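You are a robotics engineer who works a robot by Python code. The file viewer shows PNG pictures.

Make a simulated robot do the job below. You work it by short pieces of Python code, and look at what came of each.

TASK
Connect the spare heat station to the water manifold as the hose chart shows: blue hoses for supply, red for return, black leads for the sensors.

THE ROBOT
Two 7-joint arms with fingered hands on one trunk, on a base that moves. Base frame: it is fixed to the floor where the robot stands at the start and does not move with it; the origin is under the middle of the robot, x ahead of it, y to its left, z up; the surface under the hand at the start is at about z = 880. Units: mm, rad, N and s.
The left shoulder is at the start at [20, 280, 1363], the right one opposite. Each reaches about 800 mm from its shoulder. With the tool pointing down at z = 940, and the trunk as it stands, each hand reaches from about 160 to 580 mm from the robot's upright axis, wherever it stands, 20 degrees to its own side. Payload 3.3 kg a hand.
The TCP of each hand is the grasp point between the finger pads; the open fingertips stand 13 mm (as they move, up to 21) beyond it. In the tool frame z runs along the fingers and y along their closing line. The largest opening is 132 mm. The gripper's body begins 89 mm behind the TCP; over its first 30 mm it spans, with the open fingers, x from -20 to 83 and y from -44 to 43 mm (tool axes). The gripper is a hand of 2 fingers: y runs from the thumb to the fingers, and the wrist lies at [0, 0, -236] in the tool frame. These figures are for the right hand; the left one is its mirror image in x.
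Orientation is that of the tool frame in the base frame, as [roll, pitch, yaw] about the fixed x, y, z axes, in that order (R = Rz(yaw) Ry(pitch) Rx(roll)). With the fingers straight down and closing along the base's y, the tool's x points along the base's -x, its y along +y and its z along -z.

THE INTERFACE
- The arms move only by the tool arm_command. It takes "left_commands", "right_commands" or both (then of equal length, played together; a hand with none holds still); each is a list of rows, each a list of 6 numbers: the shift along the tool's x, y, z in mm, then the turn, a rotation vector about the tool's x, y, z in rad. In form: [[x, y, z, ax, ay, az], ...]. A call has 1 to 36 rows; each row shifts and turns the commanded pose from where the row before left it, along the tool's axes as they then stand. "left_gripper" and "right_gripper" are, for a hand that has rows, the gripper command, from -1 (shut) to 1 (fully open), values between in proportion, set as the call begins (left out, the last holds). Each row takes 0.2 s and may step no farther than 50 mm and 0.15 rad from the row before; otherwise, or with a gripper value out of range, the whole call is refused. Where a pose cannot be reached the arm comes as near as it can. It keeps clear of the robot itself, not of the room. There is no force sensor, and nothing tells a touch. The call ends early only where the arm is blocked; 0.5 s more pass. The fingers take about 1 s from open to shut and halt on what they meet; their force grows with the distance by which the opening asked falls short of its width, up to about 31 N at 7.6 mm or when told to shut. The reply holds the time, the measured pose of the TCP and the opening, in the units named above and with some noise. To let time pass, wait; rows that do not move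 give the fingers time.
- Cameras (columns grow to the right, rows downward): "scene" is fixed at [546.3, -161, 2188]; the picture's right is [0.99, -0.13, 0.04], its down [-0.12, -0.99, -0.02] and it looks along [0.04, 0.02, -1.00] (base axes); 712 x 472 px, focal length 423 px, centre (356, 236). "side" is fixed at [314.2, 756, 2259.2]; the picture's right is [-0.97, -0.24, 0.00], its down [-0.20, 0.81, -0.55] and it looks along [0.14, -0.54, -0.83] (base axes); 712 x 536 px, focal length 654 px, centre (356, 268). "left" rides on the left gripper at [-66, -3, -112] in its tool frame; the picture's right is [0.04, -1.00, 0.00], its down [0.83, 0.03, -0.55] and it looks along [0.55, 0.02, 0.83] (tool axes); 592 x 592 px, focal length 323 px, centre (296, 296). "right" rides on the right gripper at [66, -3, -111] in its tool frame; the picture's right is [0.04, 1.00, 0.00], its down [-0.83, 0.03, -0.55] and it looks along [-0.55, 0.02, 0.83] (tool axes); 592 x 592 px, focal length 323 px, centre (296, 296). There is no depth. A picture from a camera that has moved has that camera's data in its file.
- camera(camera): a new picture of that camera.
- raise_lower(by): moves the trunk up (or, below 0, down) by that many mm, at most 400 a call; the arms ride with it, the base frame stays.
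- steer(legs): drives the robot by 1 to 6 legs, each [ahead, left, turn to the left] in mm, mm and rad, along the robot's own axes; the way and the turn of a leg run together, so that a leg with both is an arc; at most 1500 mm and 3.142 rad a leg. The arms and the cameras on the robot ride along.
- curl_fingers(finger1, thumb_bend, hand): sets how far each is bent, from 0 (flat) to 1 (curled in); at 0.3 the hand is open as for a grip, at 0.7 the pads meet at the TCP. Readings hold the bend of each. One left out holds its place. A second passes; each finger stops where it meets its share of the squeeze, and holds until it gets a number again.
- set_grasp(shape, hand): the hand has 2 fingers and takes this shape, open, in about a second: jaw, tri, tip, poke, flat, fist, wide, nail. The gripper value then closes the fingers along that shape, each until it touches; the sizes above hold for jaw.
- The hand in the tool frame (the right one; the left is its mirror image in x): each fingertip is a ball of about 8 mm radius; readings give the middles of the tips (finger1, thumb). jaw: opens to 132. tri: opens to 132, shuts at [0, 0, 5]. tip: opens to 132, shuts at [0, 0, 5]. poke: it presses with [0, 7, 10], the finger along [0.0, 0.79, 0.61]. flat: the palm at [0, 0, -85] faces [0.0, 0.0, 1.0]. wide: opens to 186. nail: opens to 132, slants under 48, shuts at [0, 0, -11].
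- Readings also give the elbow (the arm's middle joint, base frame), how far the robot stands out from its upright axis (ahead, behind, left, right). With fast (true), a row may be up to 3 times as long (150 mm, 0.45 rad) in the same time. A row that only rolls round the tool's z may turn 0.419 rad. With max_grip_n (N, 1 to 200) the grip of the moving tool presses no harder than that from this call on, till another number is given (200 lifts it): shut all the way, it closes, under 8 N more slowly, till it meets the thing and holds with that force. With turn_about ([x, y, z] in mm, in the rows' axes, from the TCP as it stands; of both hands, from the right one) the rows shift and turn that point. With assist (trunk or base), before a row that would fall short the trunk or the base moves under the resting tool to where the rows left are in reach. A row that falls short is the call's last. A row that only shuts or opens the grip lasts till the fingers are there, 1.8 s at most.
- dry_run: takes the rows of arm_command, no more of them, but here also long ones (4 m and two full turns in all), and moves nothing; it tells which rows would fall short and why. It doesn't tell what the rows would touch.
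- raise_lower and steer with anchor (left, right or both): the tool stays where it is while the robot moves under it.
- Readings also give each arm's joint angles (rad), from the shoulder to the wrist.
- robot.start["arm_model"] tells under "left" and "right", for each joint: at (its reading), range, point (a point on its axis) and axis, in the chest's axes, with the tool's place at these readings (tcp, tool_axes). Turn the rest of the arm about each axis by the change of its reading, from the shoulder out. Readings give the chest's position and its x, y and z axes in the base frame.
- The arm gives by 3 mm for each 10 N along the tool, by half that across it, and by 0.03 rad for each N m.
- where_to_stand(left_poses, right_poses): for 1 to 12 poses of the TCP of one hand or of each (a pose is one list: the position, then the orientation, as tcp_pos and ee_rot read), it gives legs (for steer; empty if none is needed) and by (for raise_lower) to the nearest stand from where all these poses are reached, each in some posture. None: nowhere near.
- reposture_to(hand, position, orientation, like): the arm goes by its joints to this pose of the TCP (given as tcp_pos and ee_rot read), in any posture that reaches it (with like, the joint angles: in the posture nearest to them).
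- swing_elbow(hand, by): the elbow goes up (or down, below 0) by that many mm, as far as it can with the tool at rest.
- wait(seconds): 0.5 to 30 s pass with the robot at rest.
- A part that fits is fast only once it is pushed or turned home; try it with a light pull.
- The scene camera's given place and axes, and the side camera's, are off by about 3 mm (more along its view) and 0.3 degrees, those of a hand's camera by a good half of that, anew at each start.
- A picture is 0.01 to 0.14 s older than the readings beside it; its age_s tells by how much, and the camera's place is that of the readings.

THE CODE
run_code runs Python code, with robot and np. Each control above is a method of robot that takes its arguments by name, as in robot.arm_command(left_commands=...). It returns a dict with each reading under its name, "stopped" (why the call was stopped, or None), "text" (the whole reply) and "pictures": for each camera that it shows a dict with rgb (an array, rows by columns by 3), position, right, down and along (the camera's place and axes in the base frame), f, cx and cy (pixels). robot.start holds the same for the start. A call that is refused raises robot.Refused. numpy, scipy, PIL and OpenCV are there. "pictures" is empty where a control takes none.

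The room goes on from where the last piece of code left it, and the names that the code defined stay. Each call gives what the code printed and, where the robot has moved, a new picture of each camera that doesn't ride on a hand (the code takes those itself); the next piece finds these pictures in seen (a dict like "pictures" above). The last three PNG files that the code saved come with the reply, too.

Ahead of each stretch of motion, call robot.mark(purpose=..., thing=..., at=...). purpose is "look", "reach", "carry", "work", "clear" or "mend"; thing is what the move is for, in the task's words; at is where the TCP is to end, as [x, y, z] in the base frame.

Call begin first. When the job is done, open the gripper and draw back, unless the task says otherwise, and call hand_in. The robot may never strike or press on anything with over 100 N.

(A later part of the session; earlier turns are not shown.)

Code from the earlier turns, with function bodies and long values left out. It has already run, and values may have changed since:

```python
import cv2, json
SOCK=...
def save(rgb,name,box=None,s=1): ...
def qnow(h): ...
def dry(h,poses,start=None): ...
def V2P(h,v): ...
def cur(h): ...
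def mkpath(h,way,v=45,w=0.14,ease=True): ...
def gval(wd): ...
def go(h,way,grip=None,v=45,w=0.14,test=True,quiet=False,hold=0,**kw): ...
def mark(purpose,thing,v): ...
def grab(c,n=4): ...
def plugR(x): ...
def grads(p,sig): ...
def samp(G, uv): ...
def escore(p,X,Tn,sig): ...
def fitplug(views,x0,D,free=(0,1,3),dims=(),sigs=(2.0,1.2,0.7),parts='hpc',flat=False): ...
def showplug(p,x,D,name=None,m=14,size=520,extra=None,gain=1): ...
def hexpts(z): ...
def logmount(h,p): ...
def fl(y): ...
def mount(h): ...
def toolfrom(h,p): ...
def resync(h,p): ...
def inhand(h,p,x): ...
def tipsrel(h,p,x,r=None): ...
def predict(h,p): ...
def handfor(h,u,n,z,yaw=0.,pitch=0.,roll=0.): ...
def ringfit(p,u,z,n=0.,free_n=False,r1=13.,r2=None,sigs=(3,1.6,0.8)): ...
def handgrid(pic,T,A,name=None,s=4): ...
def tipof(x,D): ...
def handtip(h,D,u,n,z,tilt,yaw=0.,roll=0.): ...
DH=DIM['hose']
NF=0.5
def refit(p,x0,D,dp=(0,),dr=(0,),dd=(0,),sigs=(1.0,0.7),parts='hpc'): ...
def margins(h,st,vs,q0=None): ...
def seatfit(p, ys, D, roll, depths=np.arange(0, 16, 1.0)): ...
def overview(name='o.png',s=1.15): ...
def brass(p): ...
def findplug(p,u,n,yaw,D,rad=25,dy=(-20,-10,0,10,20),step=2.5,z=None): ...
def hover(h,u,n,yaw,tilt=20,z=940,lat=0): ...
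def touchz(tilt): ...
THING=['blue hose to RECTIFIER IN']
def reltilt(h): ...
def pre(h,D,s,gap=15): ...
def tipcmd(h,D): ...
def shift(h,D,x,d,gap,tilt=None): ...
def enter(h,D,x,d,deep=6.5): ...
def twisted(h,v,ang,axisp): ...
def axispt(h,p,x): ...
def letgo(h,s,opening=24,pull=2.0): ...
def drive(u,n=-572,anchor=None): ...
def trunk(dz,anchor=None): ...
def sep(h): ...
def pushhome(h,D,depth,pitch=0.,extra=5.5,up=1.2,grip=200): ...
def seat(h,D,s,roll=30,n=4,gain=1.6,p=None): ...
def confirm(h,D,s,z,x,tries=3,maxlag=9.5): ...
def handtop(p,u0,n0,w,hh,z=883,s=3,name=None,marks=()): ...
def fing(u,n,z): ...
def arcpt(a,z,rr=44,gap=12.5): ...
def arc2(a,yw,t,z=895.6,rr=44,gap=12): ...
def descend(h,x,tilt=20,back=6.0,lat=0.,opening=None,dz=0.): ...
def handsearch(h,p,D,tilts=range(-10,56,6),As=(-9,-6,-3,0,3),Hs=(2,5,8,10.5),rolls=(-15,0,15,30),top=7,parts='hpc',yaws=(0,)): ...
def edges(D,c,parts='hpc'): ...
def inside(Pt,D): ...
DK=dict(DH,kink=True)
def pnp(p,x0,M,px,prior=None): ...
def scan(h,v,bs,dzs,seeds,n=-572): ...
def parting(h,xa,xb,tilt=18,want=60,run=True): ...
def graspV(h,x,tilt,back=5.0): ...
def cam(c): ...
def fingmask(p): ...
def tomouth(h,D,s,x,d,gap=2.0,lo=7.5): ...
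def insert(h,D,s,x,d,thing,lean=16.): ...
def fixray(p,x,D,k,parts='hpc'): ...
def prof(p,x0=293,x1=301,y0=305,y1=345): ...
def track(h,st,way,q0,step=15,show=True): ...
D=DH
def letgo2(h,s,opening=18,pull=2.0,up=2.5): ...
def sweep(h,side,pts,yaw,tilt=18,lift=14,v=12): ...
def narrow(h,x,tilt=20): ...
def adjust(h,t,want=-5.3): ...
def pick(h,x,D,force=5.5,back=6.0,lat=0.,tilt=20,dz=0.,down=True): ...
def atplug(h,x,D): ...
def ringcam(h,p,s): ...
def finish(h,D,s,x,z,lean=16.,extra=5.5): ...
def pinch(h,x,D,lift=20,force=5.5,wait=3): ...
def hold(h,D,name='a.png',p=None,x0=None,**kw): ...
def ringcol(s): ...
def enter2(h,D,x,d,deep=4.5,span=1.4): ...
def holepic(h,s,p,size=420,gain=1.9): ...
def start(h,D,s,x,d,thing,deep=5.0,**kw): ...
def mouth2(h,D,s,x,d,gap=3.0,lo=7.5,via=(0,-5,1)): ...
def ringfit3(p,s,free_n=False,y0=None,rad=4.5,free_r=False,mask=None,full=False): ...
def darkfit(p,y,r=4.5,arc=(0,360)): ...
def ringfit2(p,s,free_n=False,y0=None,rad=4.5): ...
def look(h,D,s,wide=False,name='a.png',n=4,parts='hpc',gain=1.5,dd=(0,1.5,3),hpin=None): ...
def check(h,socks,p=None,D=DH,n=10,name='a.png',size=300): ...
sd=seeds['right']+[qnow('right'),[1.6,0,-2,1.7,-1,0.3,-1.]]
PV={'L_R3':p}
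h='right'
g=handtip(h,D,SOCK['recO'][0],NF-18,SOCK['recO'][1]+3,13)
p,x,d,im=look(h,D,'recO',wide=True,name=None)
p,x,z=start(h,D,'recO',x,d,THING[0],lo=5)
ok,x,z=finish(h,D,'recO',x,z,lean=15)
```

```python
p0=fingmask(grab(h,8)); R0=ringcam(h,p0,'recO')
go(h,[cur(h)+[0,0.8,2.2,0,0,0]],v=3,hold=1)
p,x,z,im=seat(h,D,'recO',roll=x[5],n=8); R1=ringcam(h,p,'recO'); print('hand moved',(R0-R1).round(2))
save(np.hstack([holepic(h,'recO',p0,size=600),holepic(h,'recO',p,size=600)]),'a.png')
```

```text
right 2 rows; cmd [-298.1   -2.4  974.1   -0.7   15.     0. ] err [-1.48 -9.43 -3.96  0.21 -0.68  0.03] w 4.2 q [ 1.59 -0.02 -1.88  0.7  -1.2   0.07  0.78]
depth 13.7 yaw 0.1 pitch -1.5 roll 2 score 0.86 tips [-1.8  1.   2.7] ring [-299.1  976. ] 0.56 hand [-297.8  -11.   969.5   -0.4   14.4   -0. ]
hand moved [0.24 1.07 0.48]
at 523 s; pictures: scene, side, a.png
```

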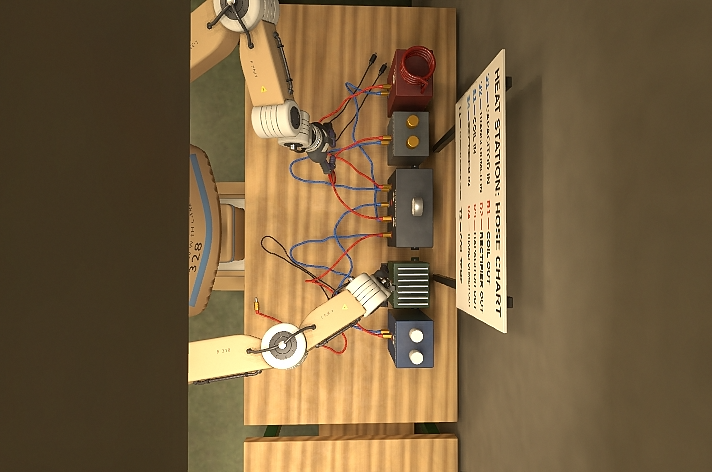

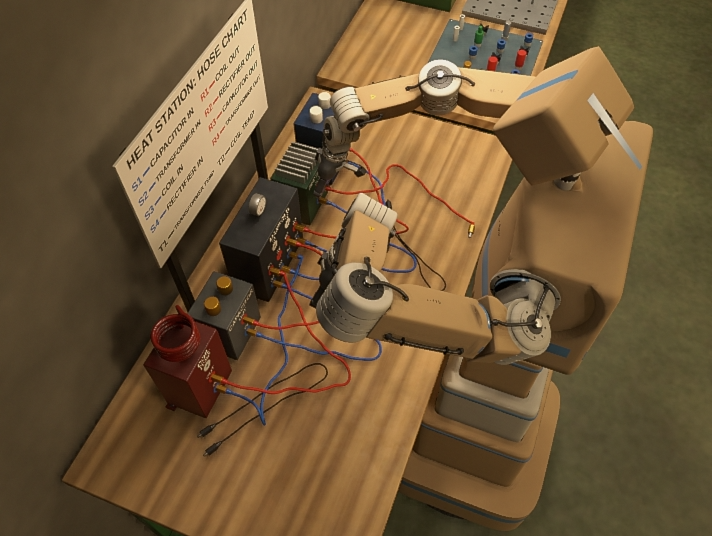

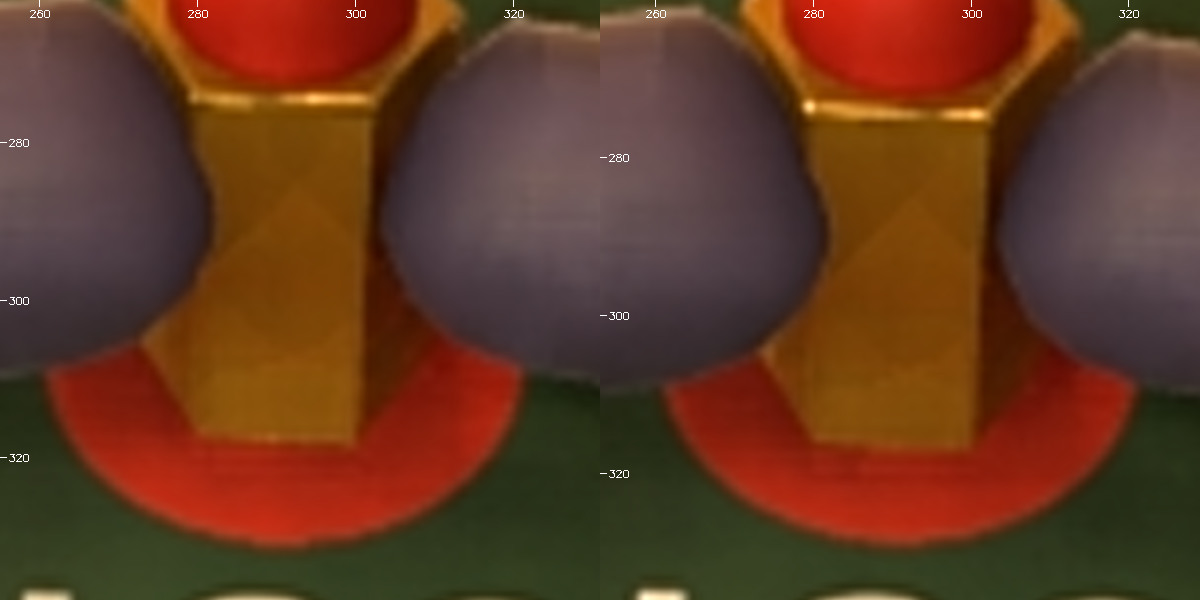

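```python
go(h,[cur(h)+[0,-3,-2,0,0,0]],v=8,quiet=True)
g=letgo2(h,'recO',opening=25,up=1.0)
p,x,z,im0=seat(h,D,'recO',roll=2,n=8)
go(h,[g+[0,-8,22,0,0,0],g+[-10,-70,75,10,2,0]],v=28,quiet=True)
PV['R_rec']=fingmask(grab(h,10)); overview()
for v in ([-373,-398,880,92,15,0],[-371,-398,942,92,15,0],[-66,-10,968,0,16,0],[-66,-28,968,0,6,0]):
    print(v); q_=scan('right',v,[-275,-150,-80,0,80,140],[-57,-20,20],sd)
```

```text
pull: hand moved [-0.4 -0.5  0. ] lag 2.0
sep 42.0 err [-0.6  0.3 -0.2]
depth 13.4 yaw 1.3 pitch -0.7 roll 2 score 0.78 tips [-1.5  1.4  5. ] ring [-299.6  976.4] 0.5 hand [-298.6  -10.9  971.2   -0.6   15.2    0.1]
[-373, -398, 880, 92, 15, 0]
   b   -275  -150   -80     0    80   140
 -57   0.21  0.09  0.14  0.29  0.52  0.60
 -20   0.34  0.22  0.27  0.40  0.62  0.72
  20   0.49  0.38  0.41  0.54  0.75  0.83
[-371, -398, 942, 92, 15, 0]
   b   -275  -150   -80     0    80   140
 -57   0.04 -1.00 -1.00  0.12  0.37  0.53
 -20   0.14  0.01  0.06  0.21  0.45  0.54
  20   0.27  0.14  0.19  0.33  0.55  0.65
[-66, -10, 968, 0, 16, 0]
   b   -275  -150   -80     0    80   140
 -57  -1.00 -1.00 -1.00  0.17  0.40  0.41
 -20  -1.00 -1.00 -1.00  0.17  0.38  0.44
  20  -1.00 -1.00 -1.00  0.14  0.37  0.44
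[-66, -28, 968, 0, 6, 0]
   b   -275  -150   -80     0    80   140
 -57  -1.00 -1.00 -1.00  0.10  0.17  0.34
 -20  -1.00 -1.00 -1.00  0.06  0.28  0.30
  20  -1.00 -1.00 -1.00 -1.00  0.27  0.35
at 529 s; pictures: scene, side, o.png
```

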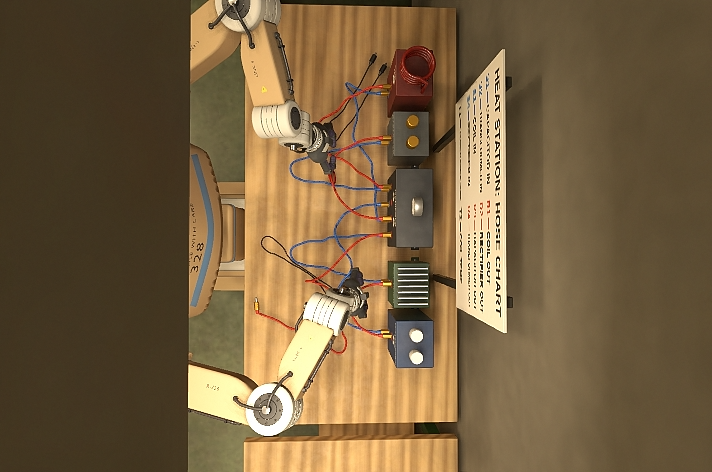

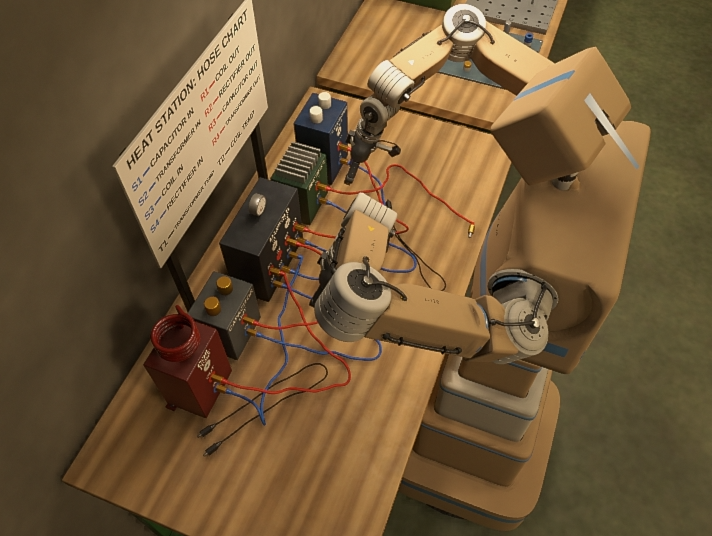

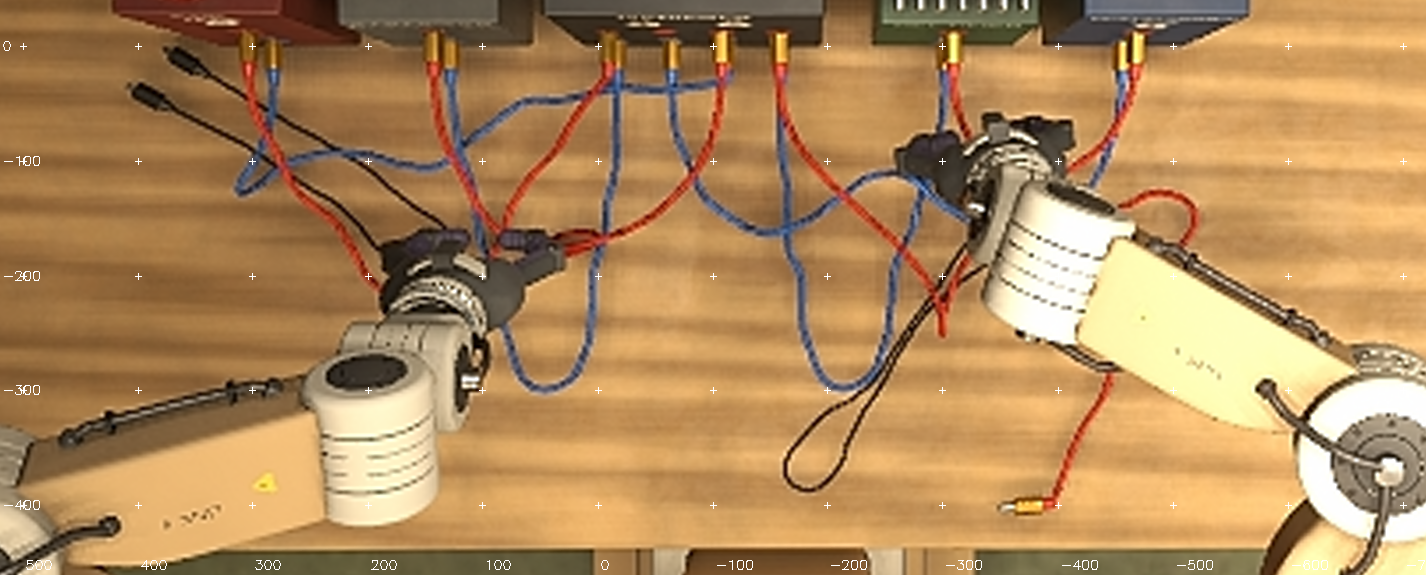

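```python
st=(110,-572,-55,0)
_=track('right',st,[cur('right')+[260,0,0,0,0,0],[-230,-250,1040,55,15,0],[-350,-370,990,88,15,0],[-371,-398,942,92,15,0],[-375,-398,878,92,15,0],[-375,-398,900,92,15,0],[-330,-370,980,80,15,0],[-170,-290,1030,45,15,0],[-80,-170,1030,10,15,0],[-66,-48,972,0,13,0],[-66,-30,968,0,6,0],[-66,-10,968,0,16,0]],qnow('right'))
```

```text
[-230. -250. 1040.   55.   15.    0.] (0.27, 5) [ 2.07  1.23 -2.06  2.23 -1.2   0.11  0.04]
[-350. -370.  990.   88.   15.    0.] (0.08, 5) [ 1.32  1.74 -1.46  2.11 -1.33  0.21 -1.16]
[-371. -398.  942.   92.   15.    0.] (0.22, 5) [ 1.07  1.78 -1.51  2.02 -1.09  0.17 -1.38]
[-375. -398.  878.   92.   15.    0.] (0.44, 5) [ 0.91  1.66 -1.62  1.87 -0.85  0.12 -1.44]
[-375. -398.  900.   92.   15.    0.] (0.54, 5) [ 0.93  1.7  -1.56  1.92 -0.92  0.13 -1.42]
[-330. -370.  980.   80.   15.    0.] (0.31, 4) [ 0.94  1.77 -1.22  2.21 -1.14  0.15 -0.94]
[-170. -290. 1030.   45.   15.    0.] (-0.08, 4) [ 1.94  1.1  -1.93  2.51 -1.2  -0.08  0.62]
[ -80. -170. 1030.   10.   15.    0.] (0.01, 4) [ 1.98  0.45 -2.06  2.03 -1.08 -0.06  1.36]
[-66. -48. 972.   0.  13.   0.] (0.4, 5) [ 1.72  0.16 -2.1   1.18 -1.03  0.13  1.07]
[-66. -30. 968.   0.   6.   0.] (0.3, 3) [ 1.64 -0.06 -2.26  0.65 -1.08  0.51  0.85]
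[-66. -10. 968.   0.  16.   0.] (0.4, 5) [ 1.65  0.09 -2.07  0.93 -1.03  0.13  0.93]
at 529 s; pictures: none, as the robot has not moved
```

```python
THING[0]='red hose plug for R2'; hv=hover(h,-373,-397,92,15,940); mark('reach',THING[0],hv)
drive(105)
PV['R_mid']=fingmask(grab(h,10))
go(h,[[-200,-210,1030,50,15,0],[-335,-340,975,85,15,0],hv],v=42,w=0.14)
p=fingmask(grab(h,3)); x,s=findplug(p,-373,-396,92,D,rad=16); print(x.round(1),s)
save(np.hstack([showplug(p,x,D,size=592,m=60,gain=1.3),np.clip(p['rgb']*1.3,0,255).astype(np.uint8)]),'a.png')
```

```text
stand [  97.22 -578.51  -63.1     0.  ]
right 14 rows; cmd [-371.  -397.1  940.    92.    15.     0. ] err [-0.6   1.06 -0.6  -0.14 -0.05 -0.25] w 24.7 q [ 1.75  1.8  -2.01  2.07 -1.29  0.09 -1.35]
[-373.9 -399.1  886.8   95.8    0.    -2.7] 1.0895713697983729
at 535 s; pictures: scene, side, a.png
```

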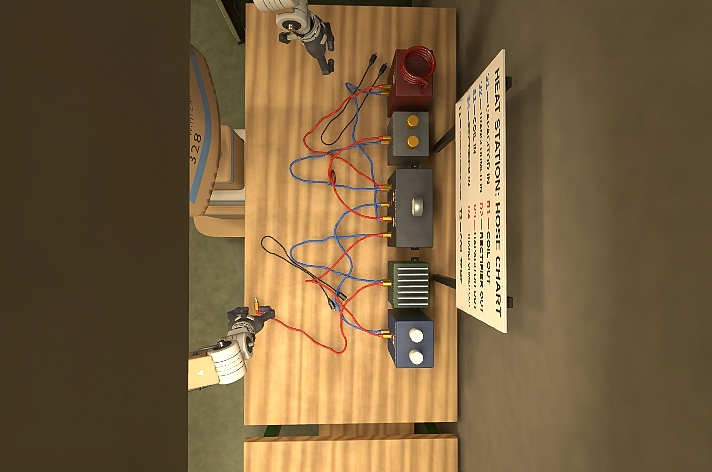

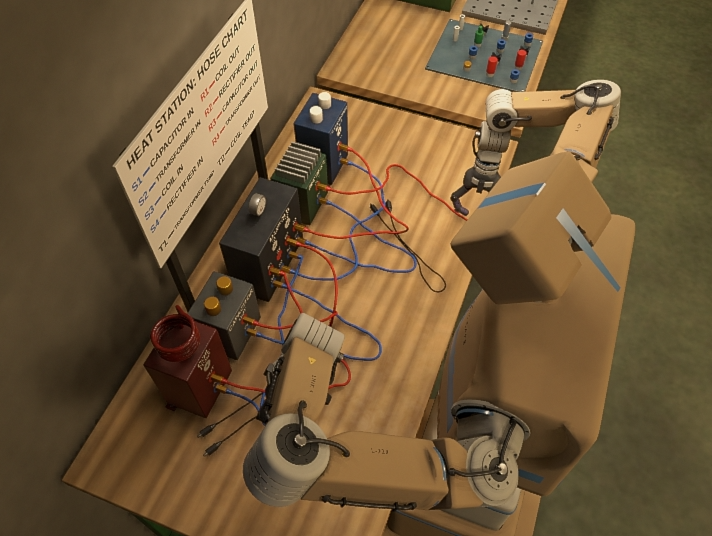

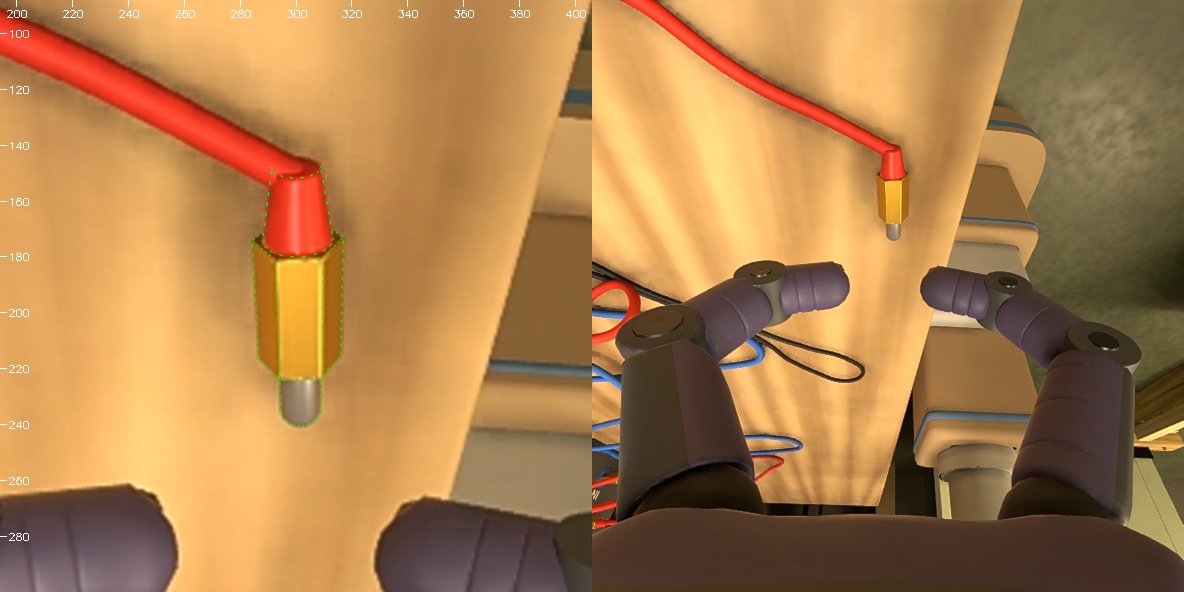

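```python
p,x=pick(h,x,D,tilt=16,back=5.5)
```

```text
right 4 rows; cmd [-376.4 -399.3  877.5   95.8   16.     0. ] err [-2.15  1.16  1.56 -0.17 -0.19  0.03] w 25.8 q [ 1.62  1.68 -2.22  1.89 -0.97  0.09 -1.5 ]
at plug [-373.1 -397.9  886.8   95.7    0.7    1.9] 0.94 tips [-8.2  1.1  3. ] (free [-7.4  1.1  2.2] 0.94 ) z 879.1 [[0.6, 20.4, -10.5], [-0.1, -21.2, -12.1]]
at plug [-373.5 -397.4  886.8   95.6    0.4    2.1] 0.92 tips [-4.5  0.8  2.4] (free [-4.4  0.8  2.2] 0.92 ) z 877.9 [[-0.4, 20.7, -10.9], [-0.1, -21.2, -12.1]]
sep [30.2, 28.0] 26.3
held: plug [-372.7 -396.7  903.2   96.    12.4   -2.6] score [1.19, 1.18, 1.18] rel tilt [3.5, 2.3, 2.3] rel yaw 0.4 tips [-1.6  0.7  4.8]
at 540 s; pictures: scene, side, a.png
```

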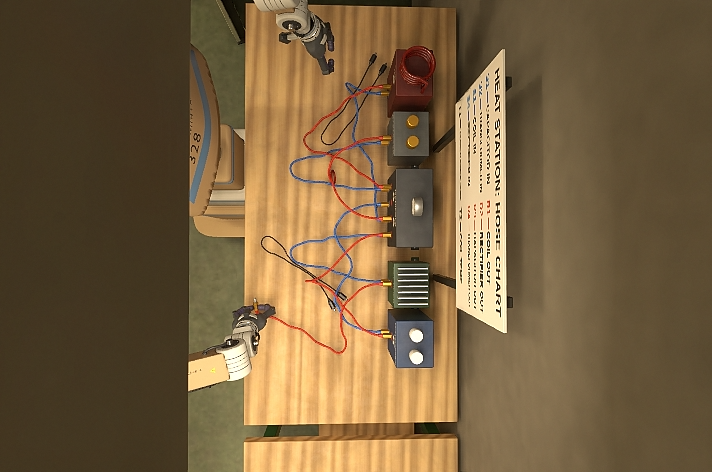

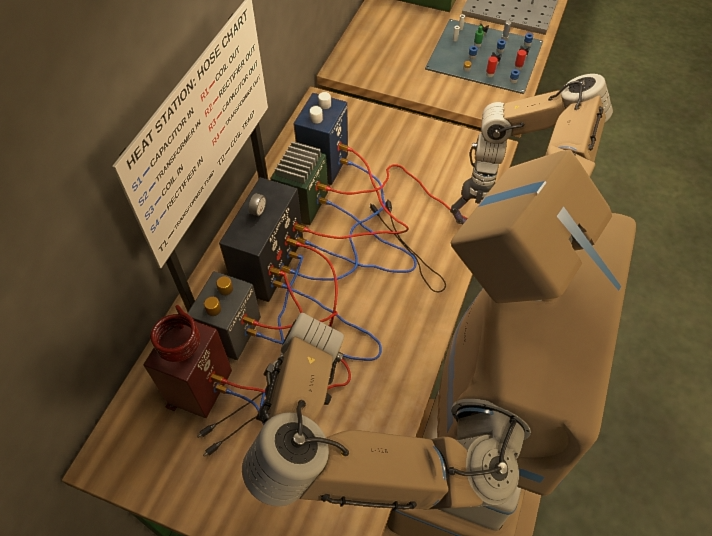

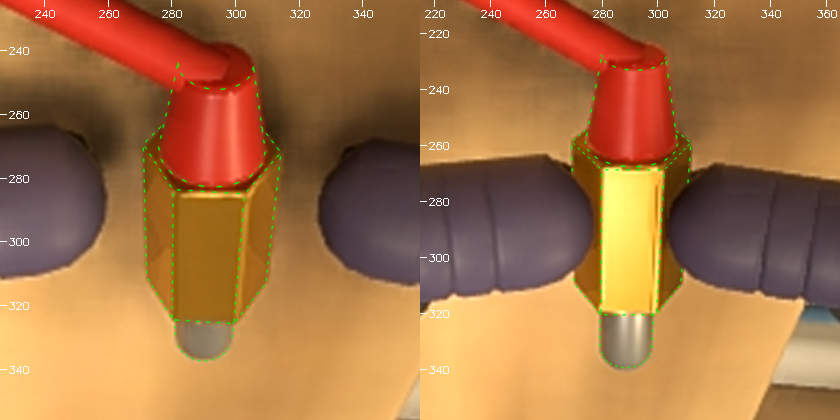

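```python
g=handtip(h,D,SOCK['R2'][0],NF-16,SOCK['R2'][1]+7,13); mark('carry',THING[0],g)
for way in ([[-340,-360,965,86,15,0],[-200,-265,1010,60,12,0],[-20,-250,1030,35,12,0],[-35,-150,1035,10,13,0],g+[0,-16,22,0,0,0],g],[[-340,-350,955,86,15,0],[-200,-240,1000,60,10,0],[-20,-230,1030,35,12,0],[-35,-150,1035,10,13,0],g+[0,-16,22,0,0,0],g]):
    Vs=mkpath(h,way,34,0.14); t=dry(h,[V2P(h,v) for v in Vs[:36]]); print(len(Vs),t[:200])
    if t.startswith('every'): break
assert t.startswith('every')
go(h,way,v=34,w=0.14,grip=-1,max_grip_n=14)
p,x,d,im=look(h,DK,'R2',wide=True,name=None)
save(np.hstack([cv2.resize(im,(592,592)),np.clip(p['rgb']*1.4,0,255).astype(np.uint8)]),'a.png'); overview()
```

```text
23 every row is in reach
right 23 rows; cmd [-63.9 -41.4 972.5  -0.4  13.    0. ] err [-2.38  2.2  -1.81  0.25  0.01  0.09] w 7.2 q [ 1.72  0.13 -2.06  1.11 -1.08  0.13  1.05]
score 0.88 tip-hole [ -0.8 -14.4   5.5] off ray [-0.7 -4.6] yaw 0.2 pitch 12.3 roll -1 rel 0.8 tips [-1.5  0.4  4.6] raw h 4.2 ring [-67.4 975.9] -2.1 0.48 hand [-66.1 -40.9 970.5  -0.1  13.1   0.1]
at 546 s; pictures: scene, side, a.png, o.png
```

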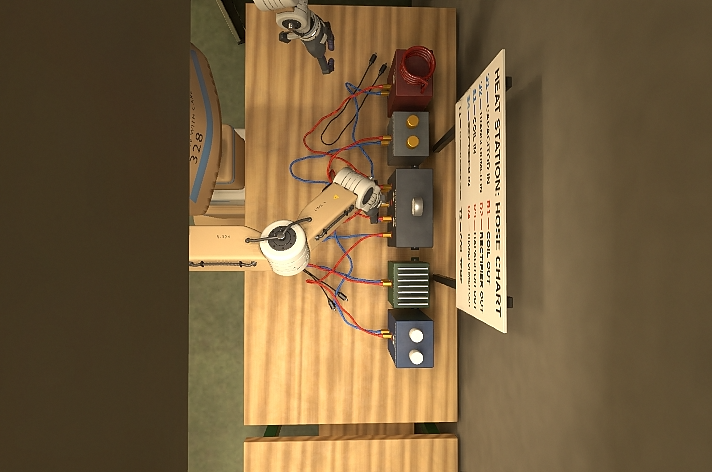

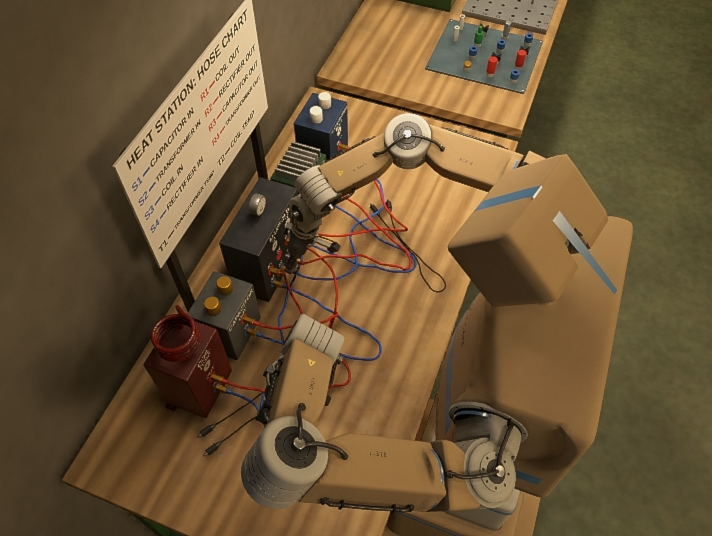

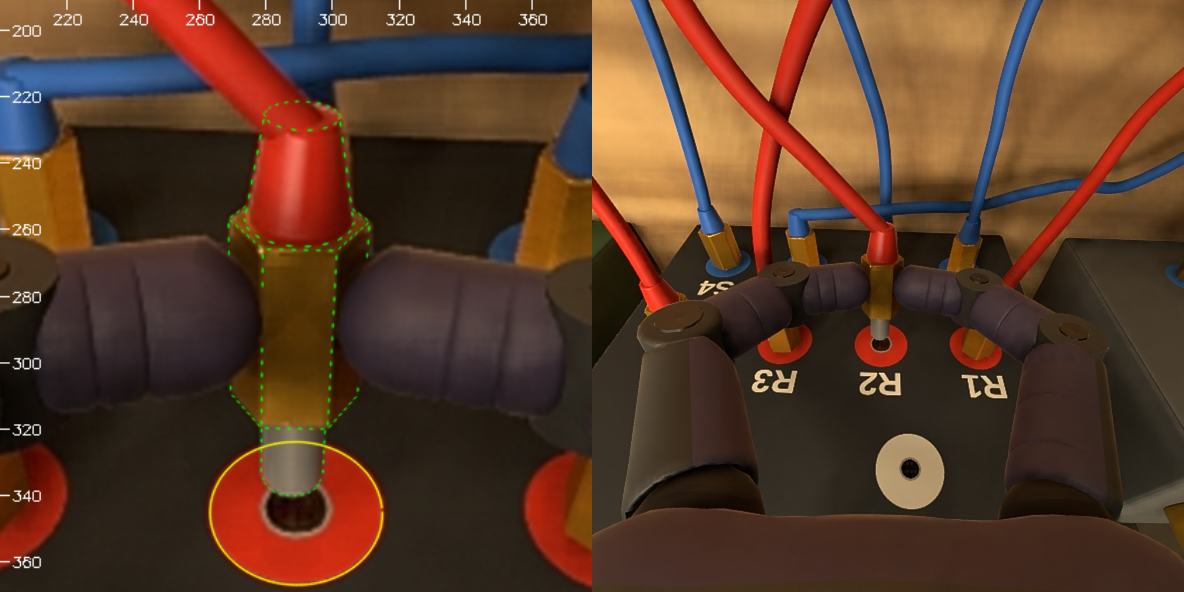

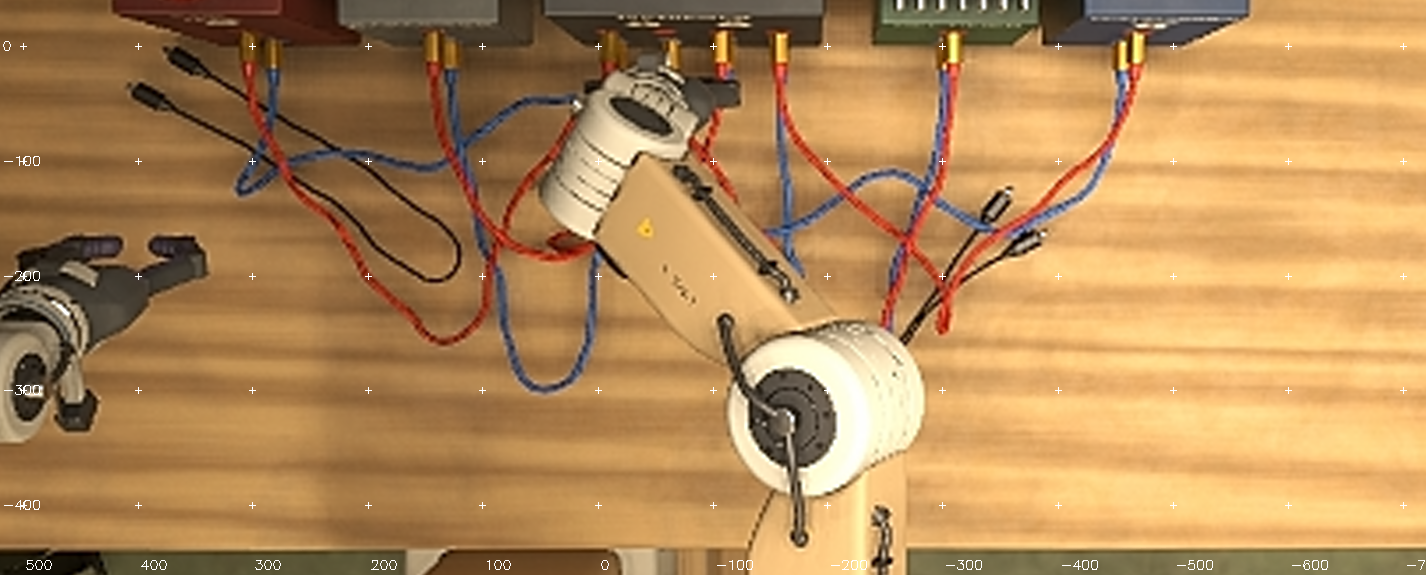

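```python
p,x,z=start(h,DK,'R2',x,d,THING[0],lo=5,via=(0,-4,2))
```

```text
score 0.89 tip-hole [ 0.7 -4.2  1.4] off ray [ 0.6 -2.5] yaw -0.0 pitch 3.9 roll -0 rel 2.2 tips [-2.   1.   4.6] raw h 3.8 ring [-67.  977.2] -0.2 0.53 hand [-64.1 -30.7 970.6  -0.4   6.1  -0.2]
right 7 rows; cmd [-63.7 -22.1 970.5  -0.6   5.7   0. ] err [-0.38 -1.77 -1.47  0.15  0.13 -0.2 ] w 7.7 q [ 1.64 -0.14 -2.33  0.52 -1.1   0.61  0.85]
depth 0.7 yaw 0.1 pitch -2.3 roll 0 score 0.92 tips [-0.5  0.1  3.1] ring [-66.  975.8] 0.5 hand [-64.  -23.7 968.8  -0.4   5.9  -0.2]
at 549 s; pictures: scene, side, a.png
```

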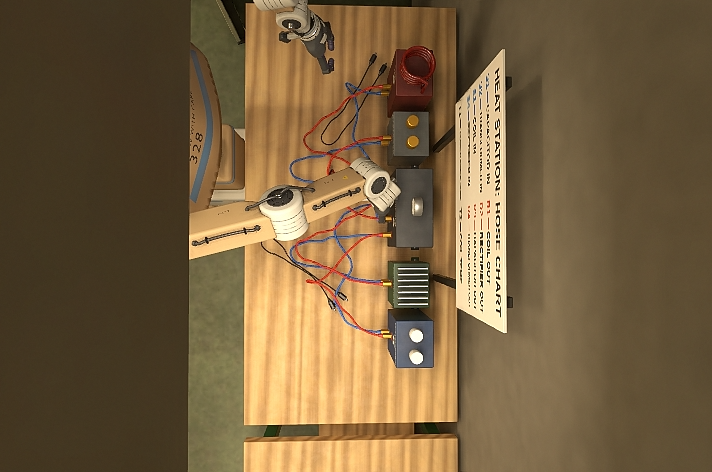

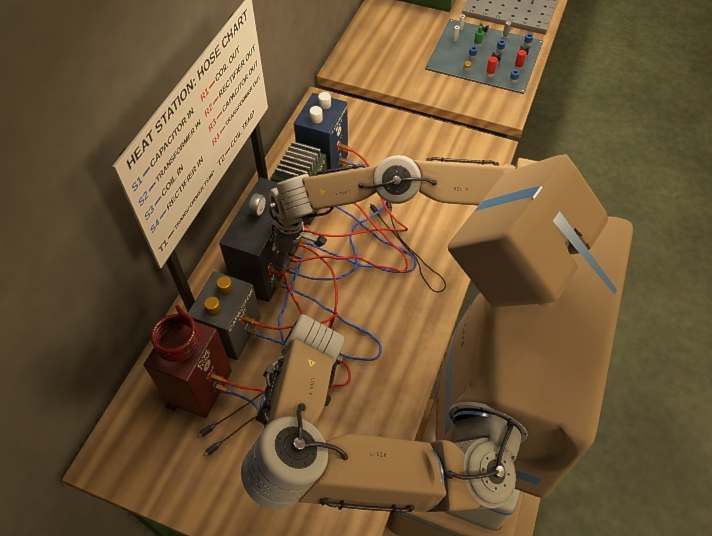

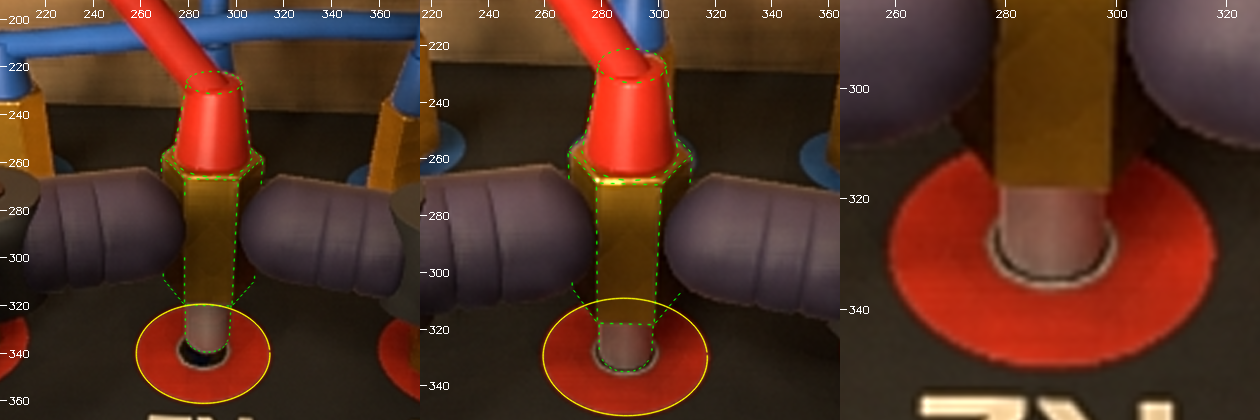

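```python
z[2]=0.; z[0]=1.0
ok,x,z=finish(h,DK,'R2',x,z,lean=17)
```

```text
depth 3.2 yaw 1.1 pitch 1.5 roll 1 score 0.91 tips [-1.1  1.   3.1] ring [-67.  975.4] 0.53 hand [-65.9 -20.4 968.4  -0.6  17.   -0.1]
right 7 rows; cmd [-63.6  -1.9 972.5  -0.6  17.    0. ] err [-1.9  -8.04 -3.34  0.02 -0.38 -0.31] w 3.9 q [ 1.64  0.08 -1.97  0.91 -1.1   0.06  0.91]
depth 13.2 yaw 0.6 pitch -0.1 roll 0 score 0.92 tips [-0.4  1.2  2.9] ring [-67.  976.5] 0.58 hand [-65.4  -9.8 969.7  -0.5  16.7  -0.2]
right 2 rows; cmd [-63.4  -0.9 972.5  -0.6  17.    0. ] err [-2.08 -8.7  -3.3   0.07 -0.5  -0.14] w 3.9 q [ 1.64  0.07 -1.98  0.89 -1.1   0.07  0.9 ]
depth 13.2 yaw 0.4 pitch -0.3 roll -0 score 0.91 tips [-0.3  1.3  2.9] ring [-67.2 976.5] 0.58 hand [-65.6  -9.6 969.8  -0.4  16.6  -0.1]
HOME
at 553 s; pictures: scene, side, a.png
```

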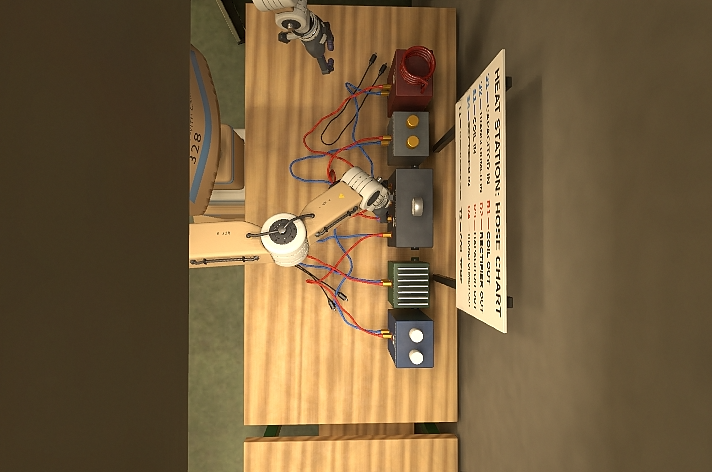

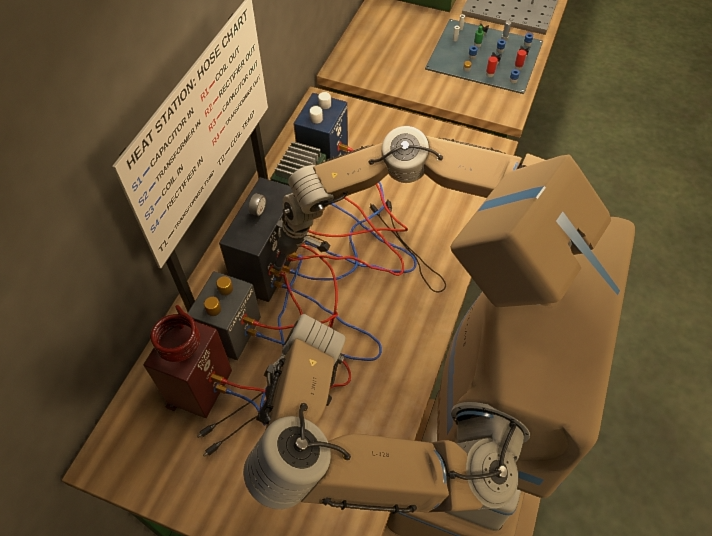

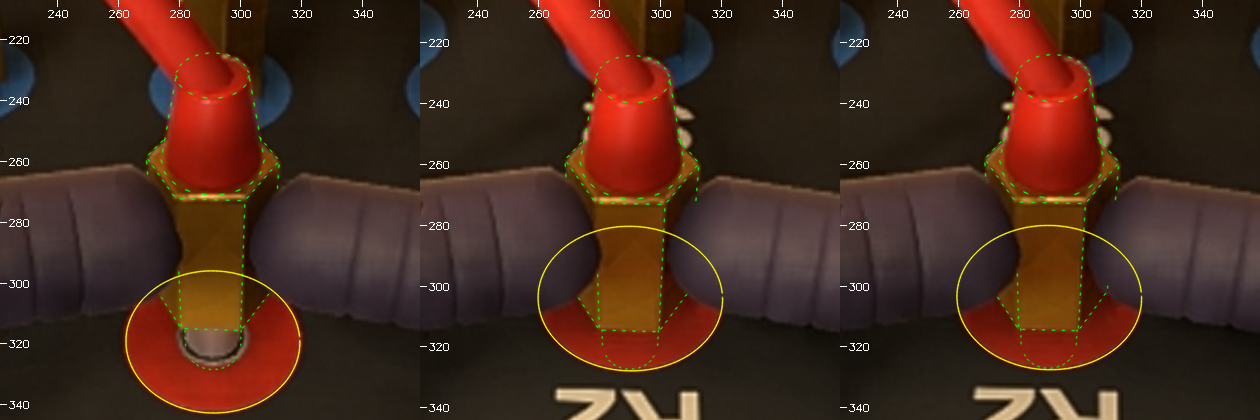

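```python
g=letgo2(h,'R2',opening=18,up=2.5)
go(h,[g+[0,-3,14,0,0,0],g+[-6,-32,72,0,0,0]],v=18,quiet=True)
p=check('right',['R4','R3','R2','R1']); PV['R_R2']=p
save(np.clip(p['rgb']*1.4,0,255).astype(np.uint8),'b.png'); overview()
PV['L_K']=fingmask(grab('left',10)); print(cur('left').round(1))
```

```text
pull: hand moved [-0.  -0.2  0. ] lag 2.3
sep 36.7 err [-2.3 -1.9  0.9]
R4 depth 13.3 roll 15 du -0.1 score 0.87 ring [-159.2  977.4] 0.4
R3 depth 13.0 roll -5 du -0.3 score 0.92 ring [-113.6  977.2] 0.4
R2 depth 12.8 roll 1 du -0.1 score 0.86 ring [-67.8 977.2] 0.41
R1 depth 12.7 roll 36 du 0.2 score 0.85 ring [-22.1 977.1] 0.39
[ 306.1 -164.9 1090.7    0.2   20.2   -0.2]
at 557 s; pictures: scene, side, a.png, b.png, o.png
```

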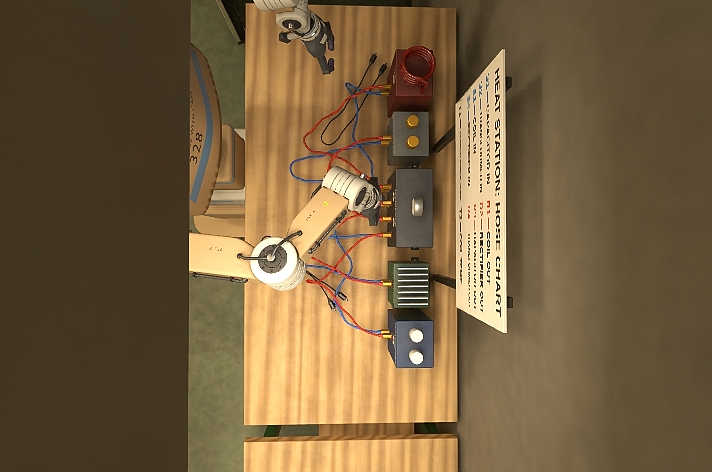

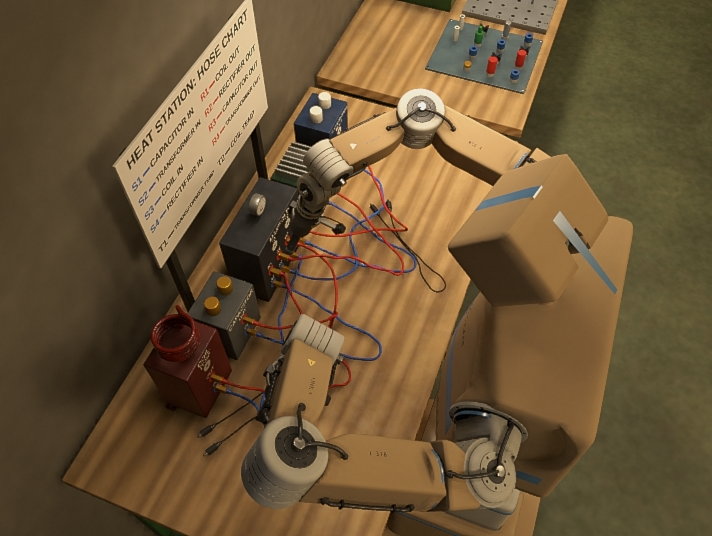

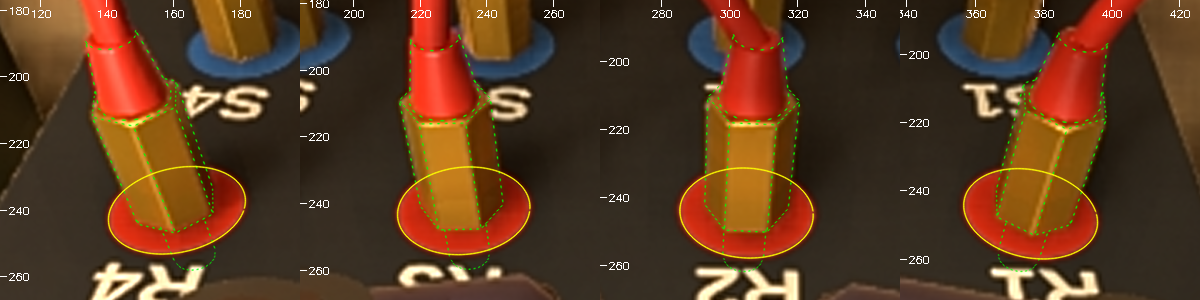

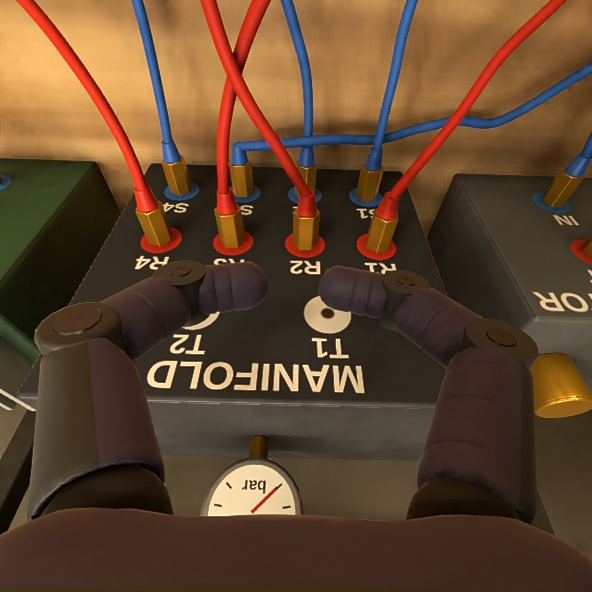

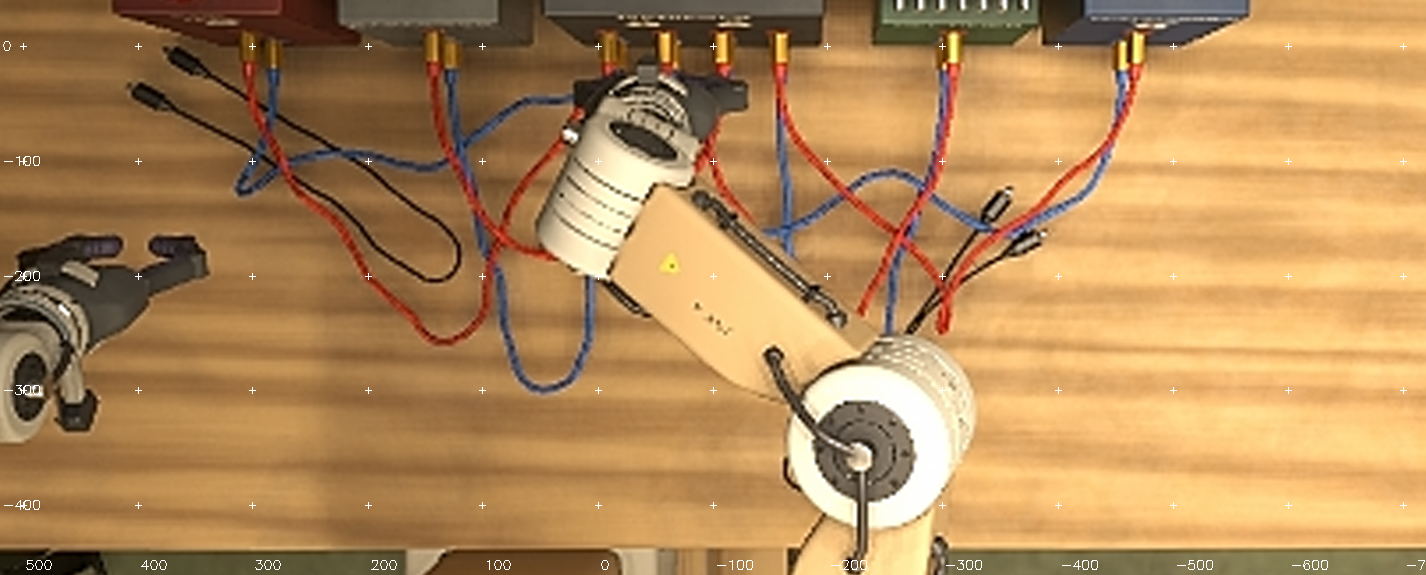

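```python
p=PV['L_K']
save(cv2.resize(np.clip(p['rgb']*1.5,0,255).astype(np.uint8),(1000,1000),interpolation=cv2.INTER_CUBIC),'a.png')
handtop(p,460,40,260,220,z=880,s=4,name='b.png')
```

```text
at 557 s; pictures: a.png, b.png
```

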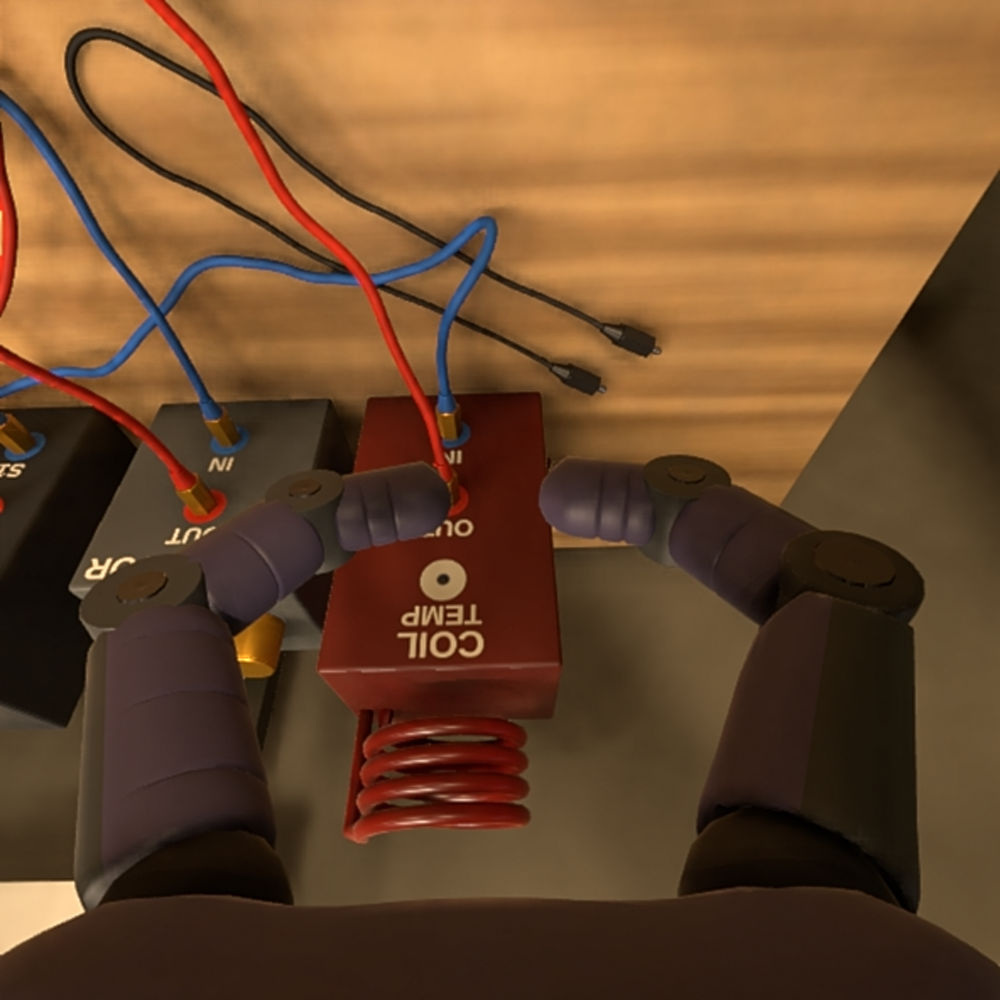

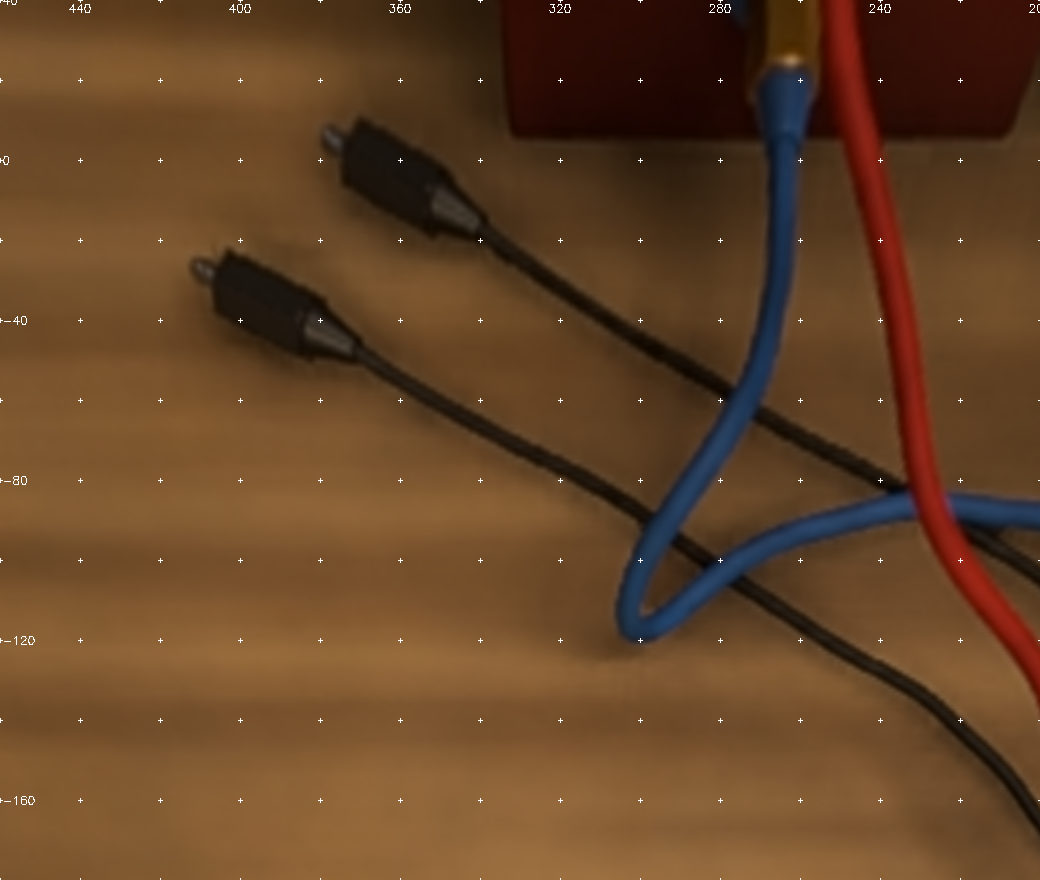

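```python
mark('clear','red hose plug for R2',[-170,-170,1105,5,20,0])
go('right',[[-170,-170,1105,5,20,0]],v=38,grip=gval(25))
h='left'; THING[0]='black lead plug for COIL TEMP'
hv=[415,-12,950,-28,18,0]; mark('reach',THING[0],hv)
go(h,[[400,-90,1020,-20,19,0],hv],v=38,grip=gval(76))
p=fingmask(grab(h,10)); PV['K1_side']=p
DL=dict(DH); DL.update(pr=2.8,pl=9.,c0=5.5,c1=2.8,cl=12.2)
xa,sa=findplug(p,360,-9,61,DL,rad=10); xb,sb=findplug(p,390,-41,61,DL,rad=10); print(xa.round(1),sa,xb.round(1),sb)
save(np.hstack([showplug(p,xb,DL,size=592,m=15,gain=2.2),np.clip(p['rgb']*1.5,0,255).astype(np.uint8)]),'a.png')
```

```text
right 6 rows; cmd [-170. -170. 1105.    5.   20.    0.] err [-3.61 -0.71 -0.2  -0.43 -0.18  0.09] w 22.7 q [ 2.21  0.75 -2.    2.2  -1.23  0.03  1.34]
left 9 rows; cmd [415. -12. 950. -28.  18.   0.] err [-1.28 -1.62  1.4   0.19 -0.07  0.3 ] w 76.3 q [ 1.68  0.51 -2.17  1.08 -0.79  0.27  0.23]
[357.6 -10.5 886.8  59.4   0.    4.9] 0.772237243064665 [388.4 -41.7 886.8  62.4   0.   -0.9] 0.8402018548379937
at 562 s; pictures: scene, side, a.png
```

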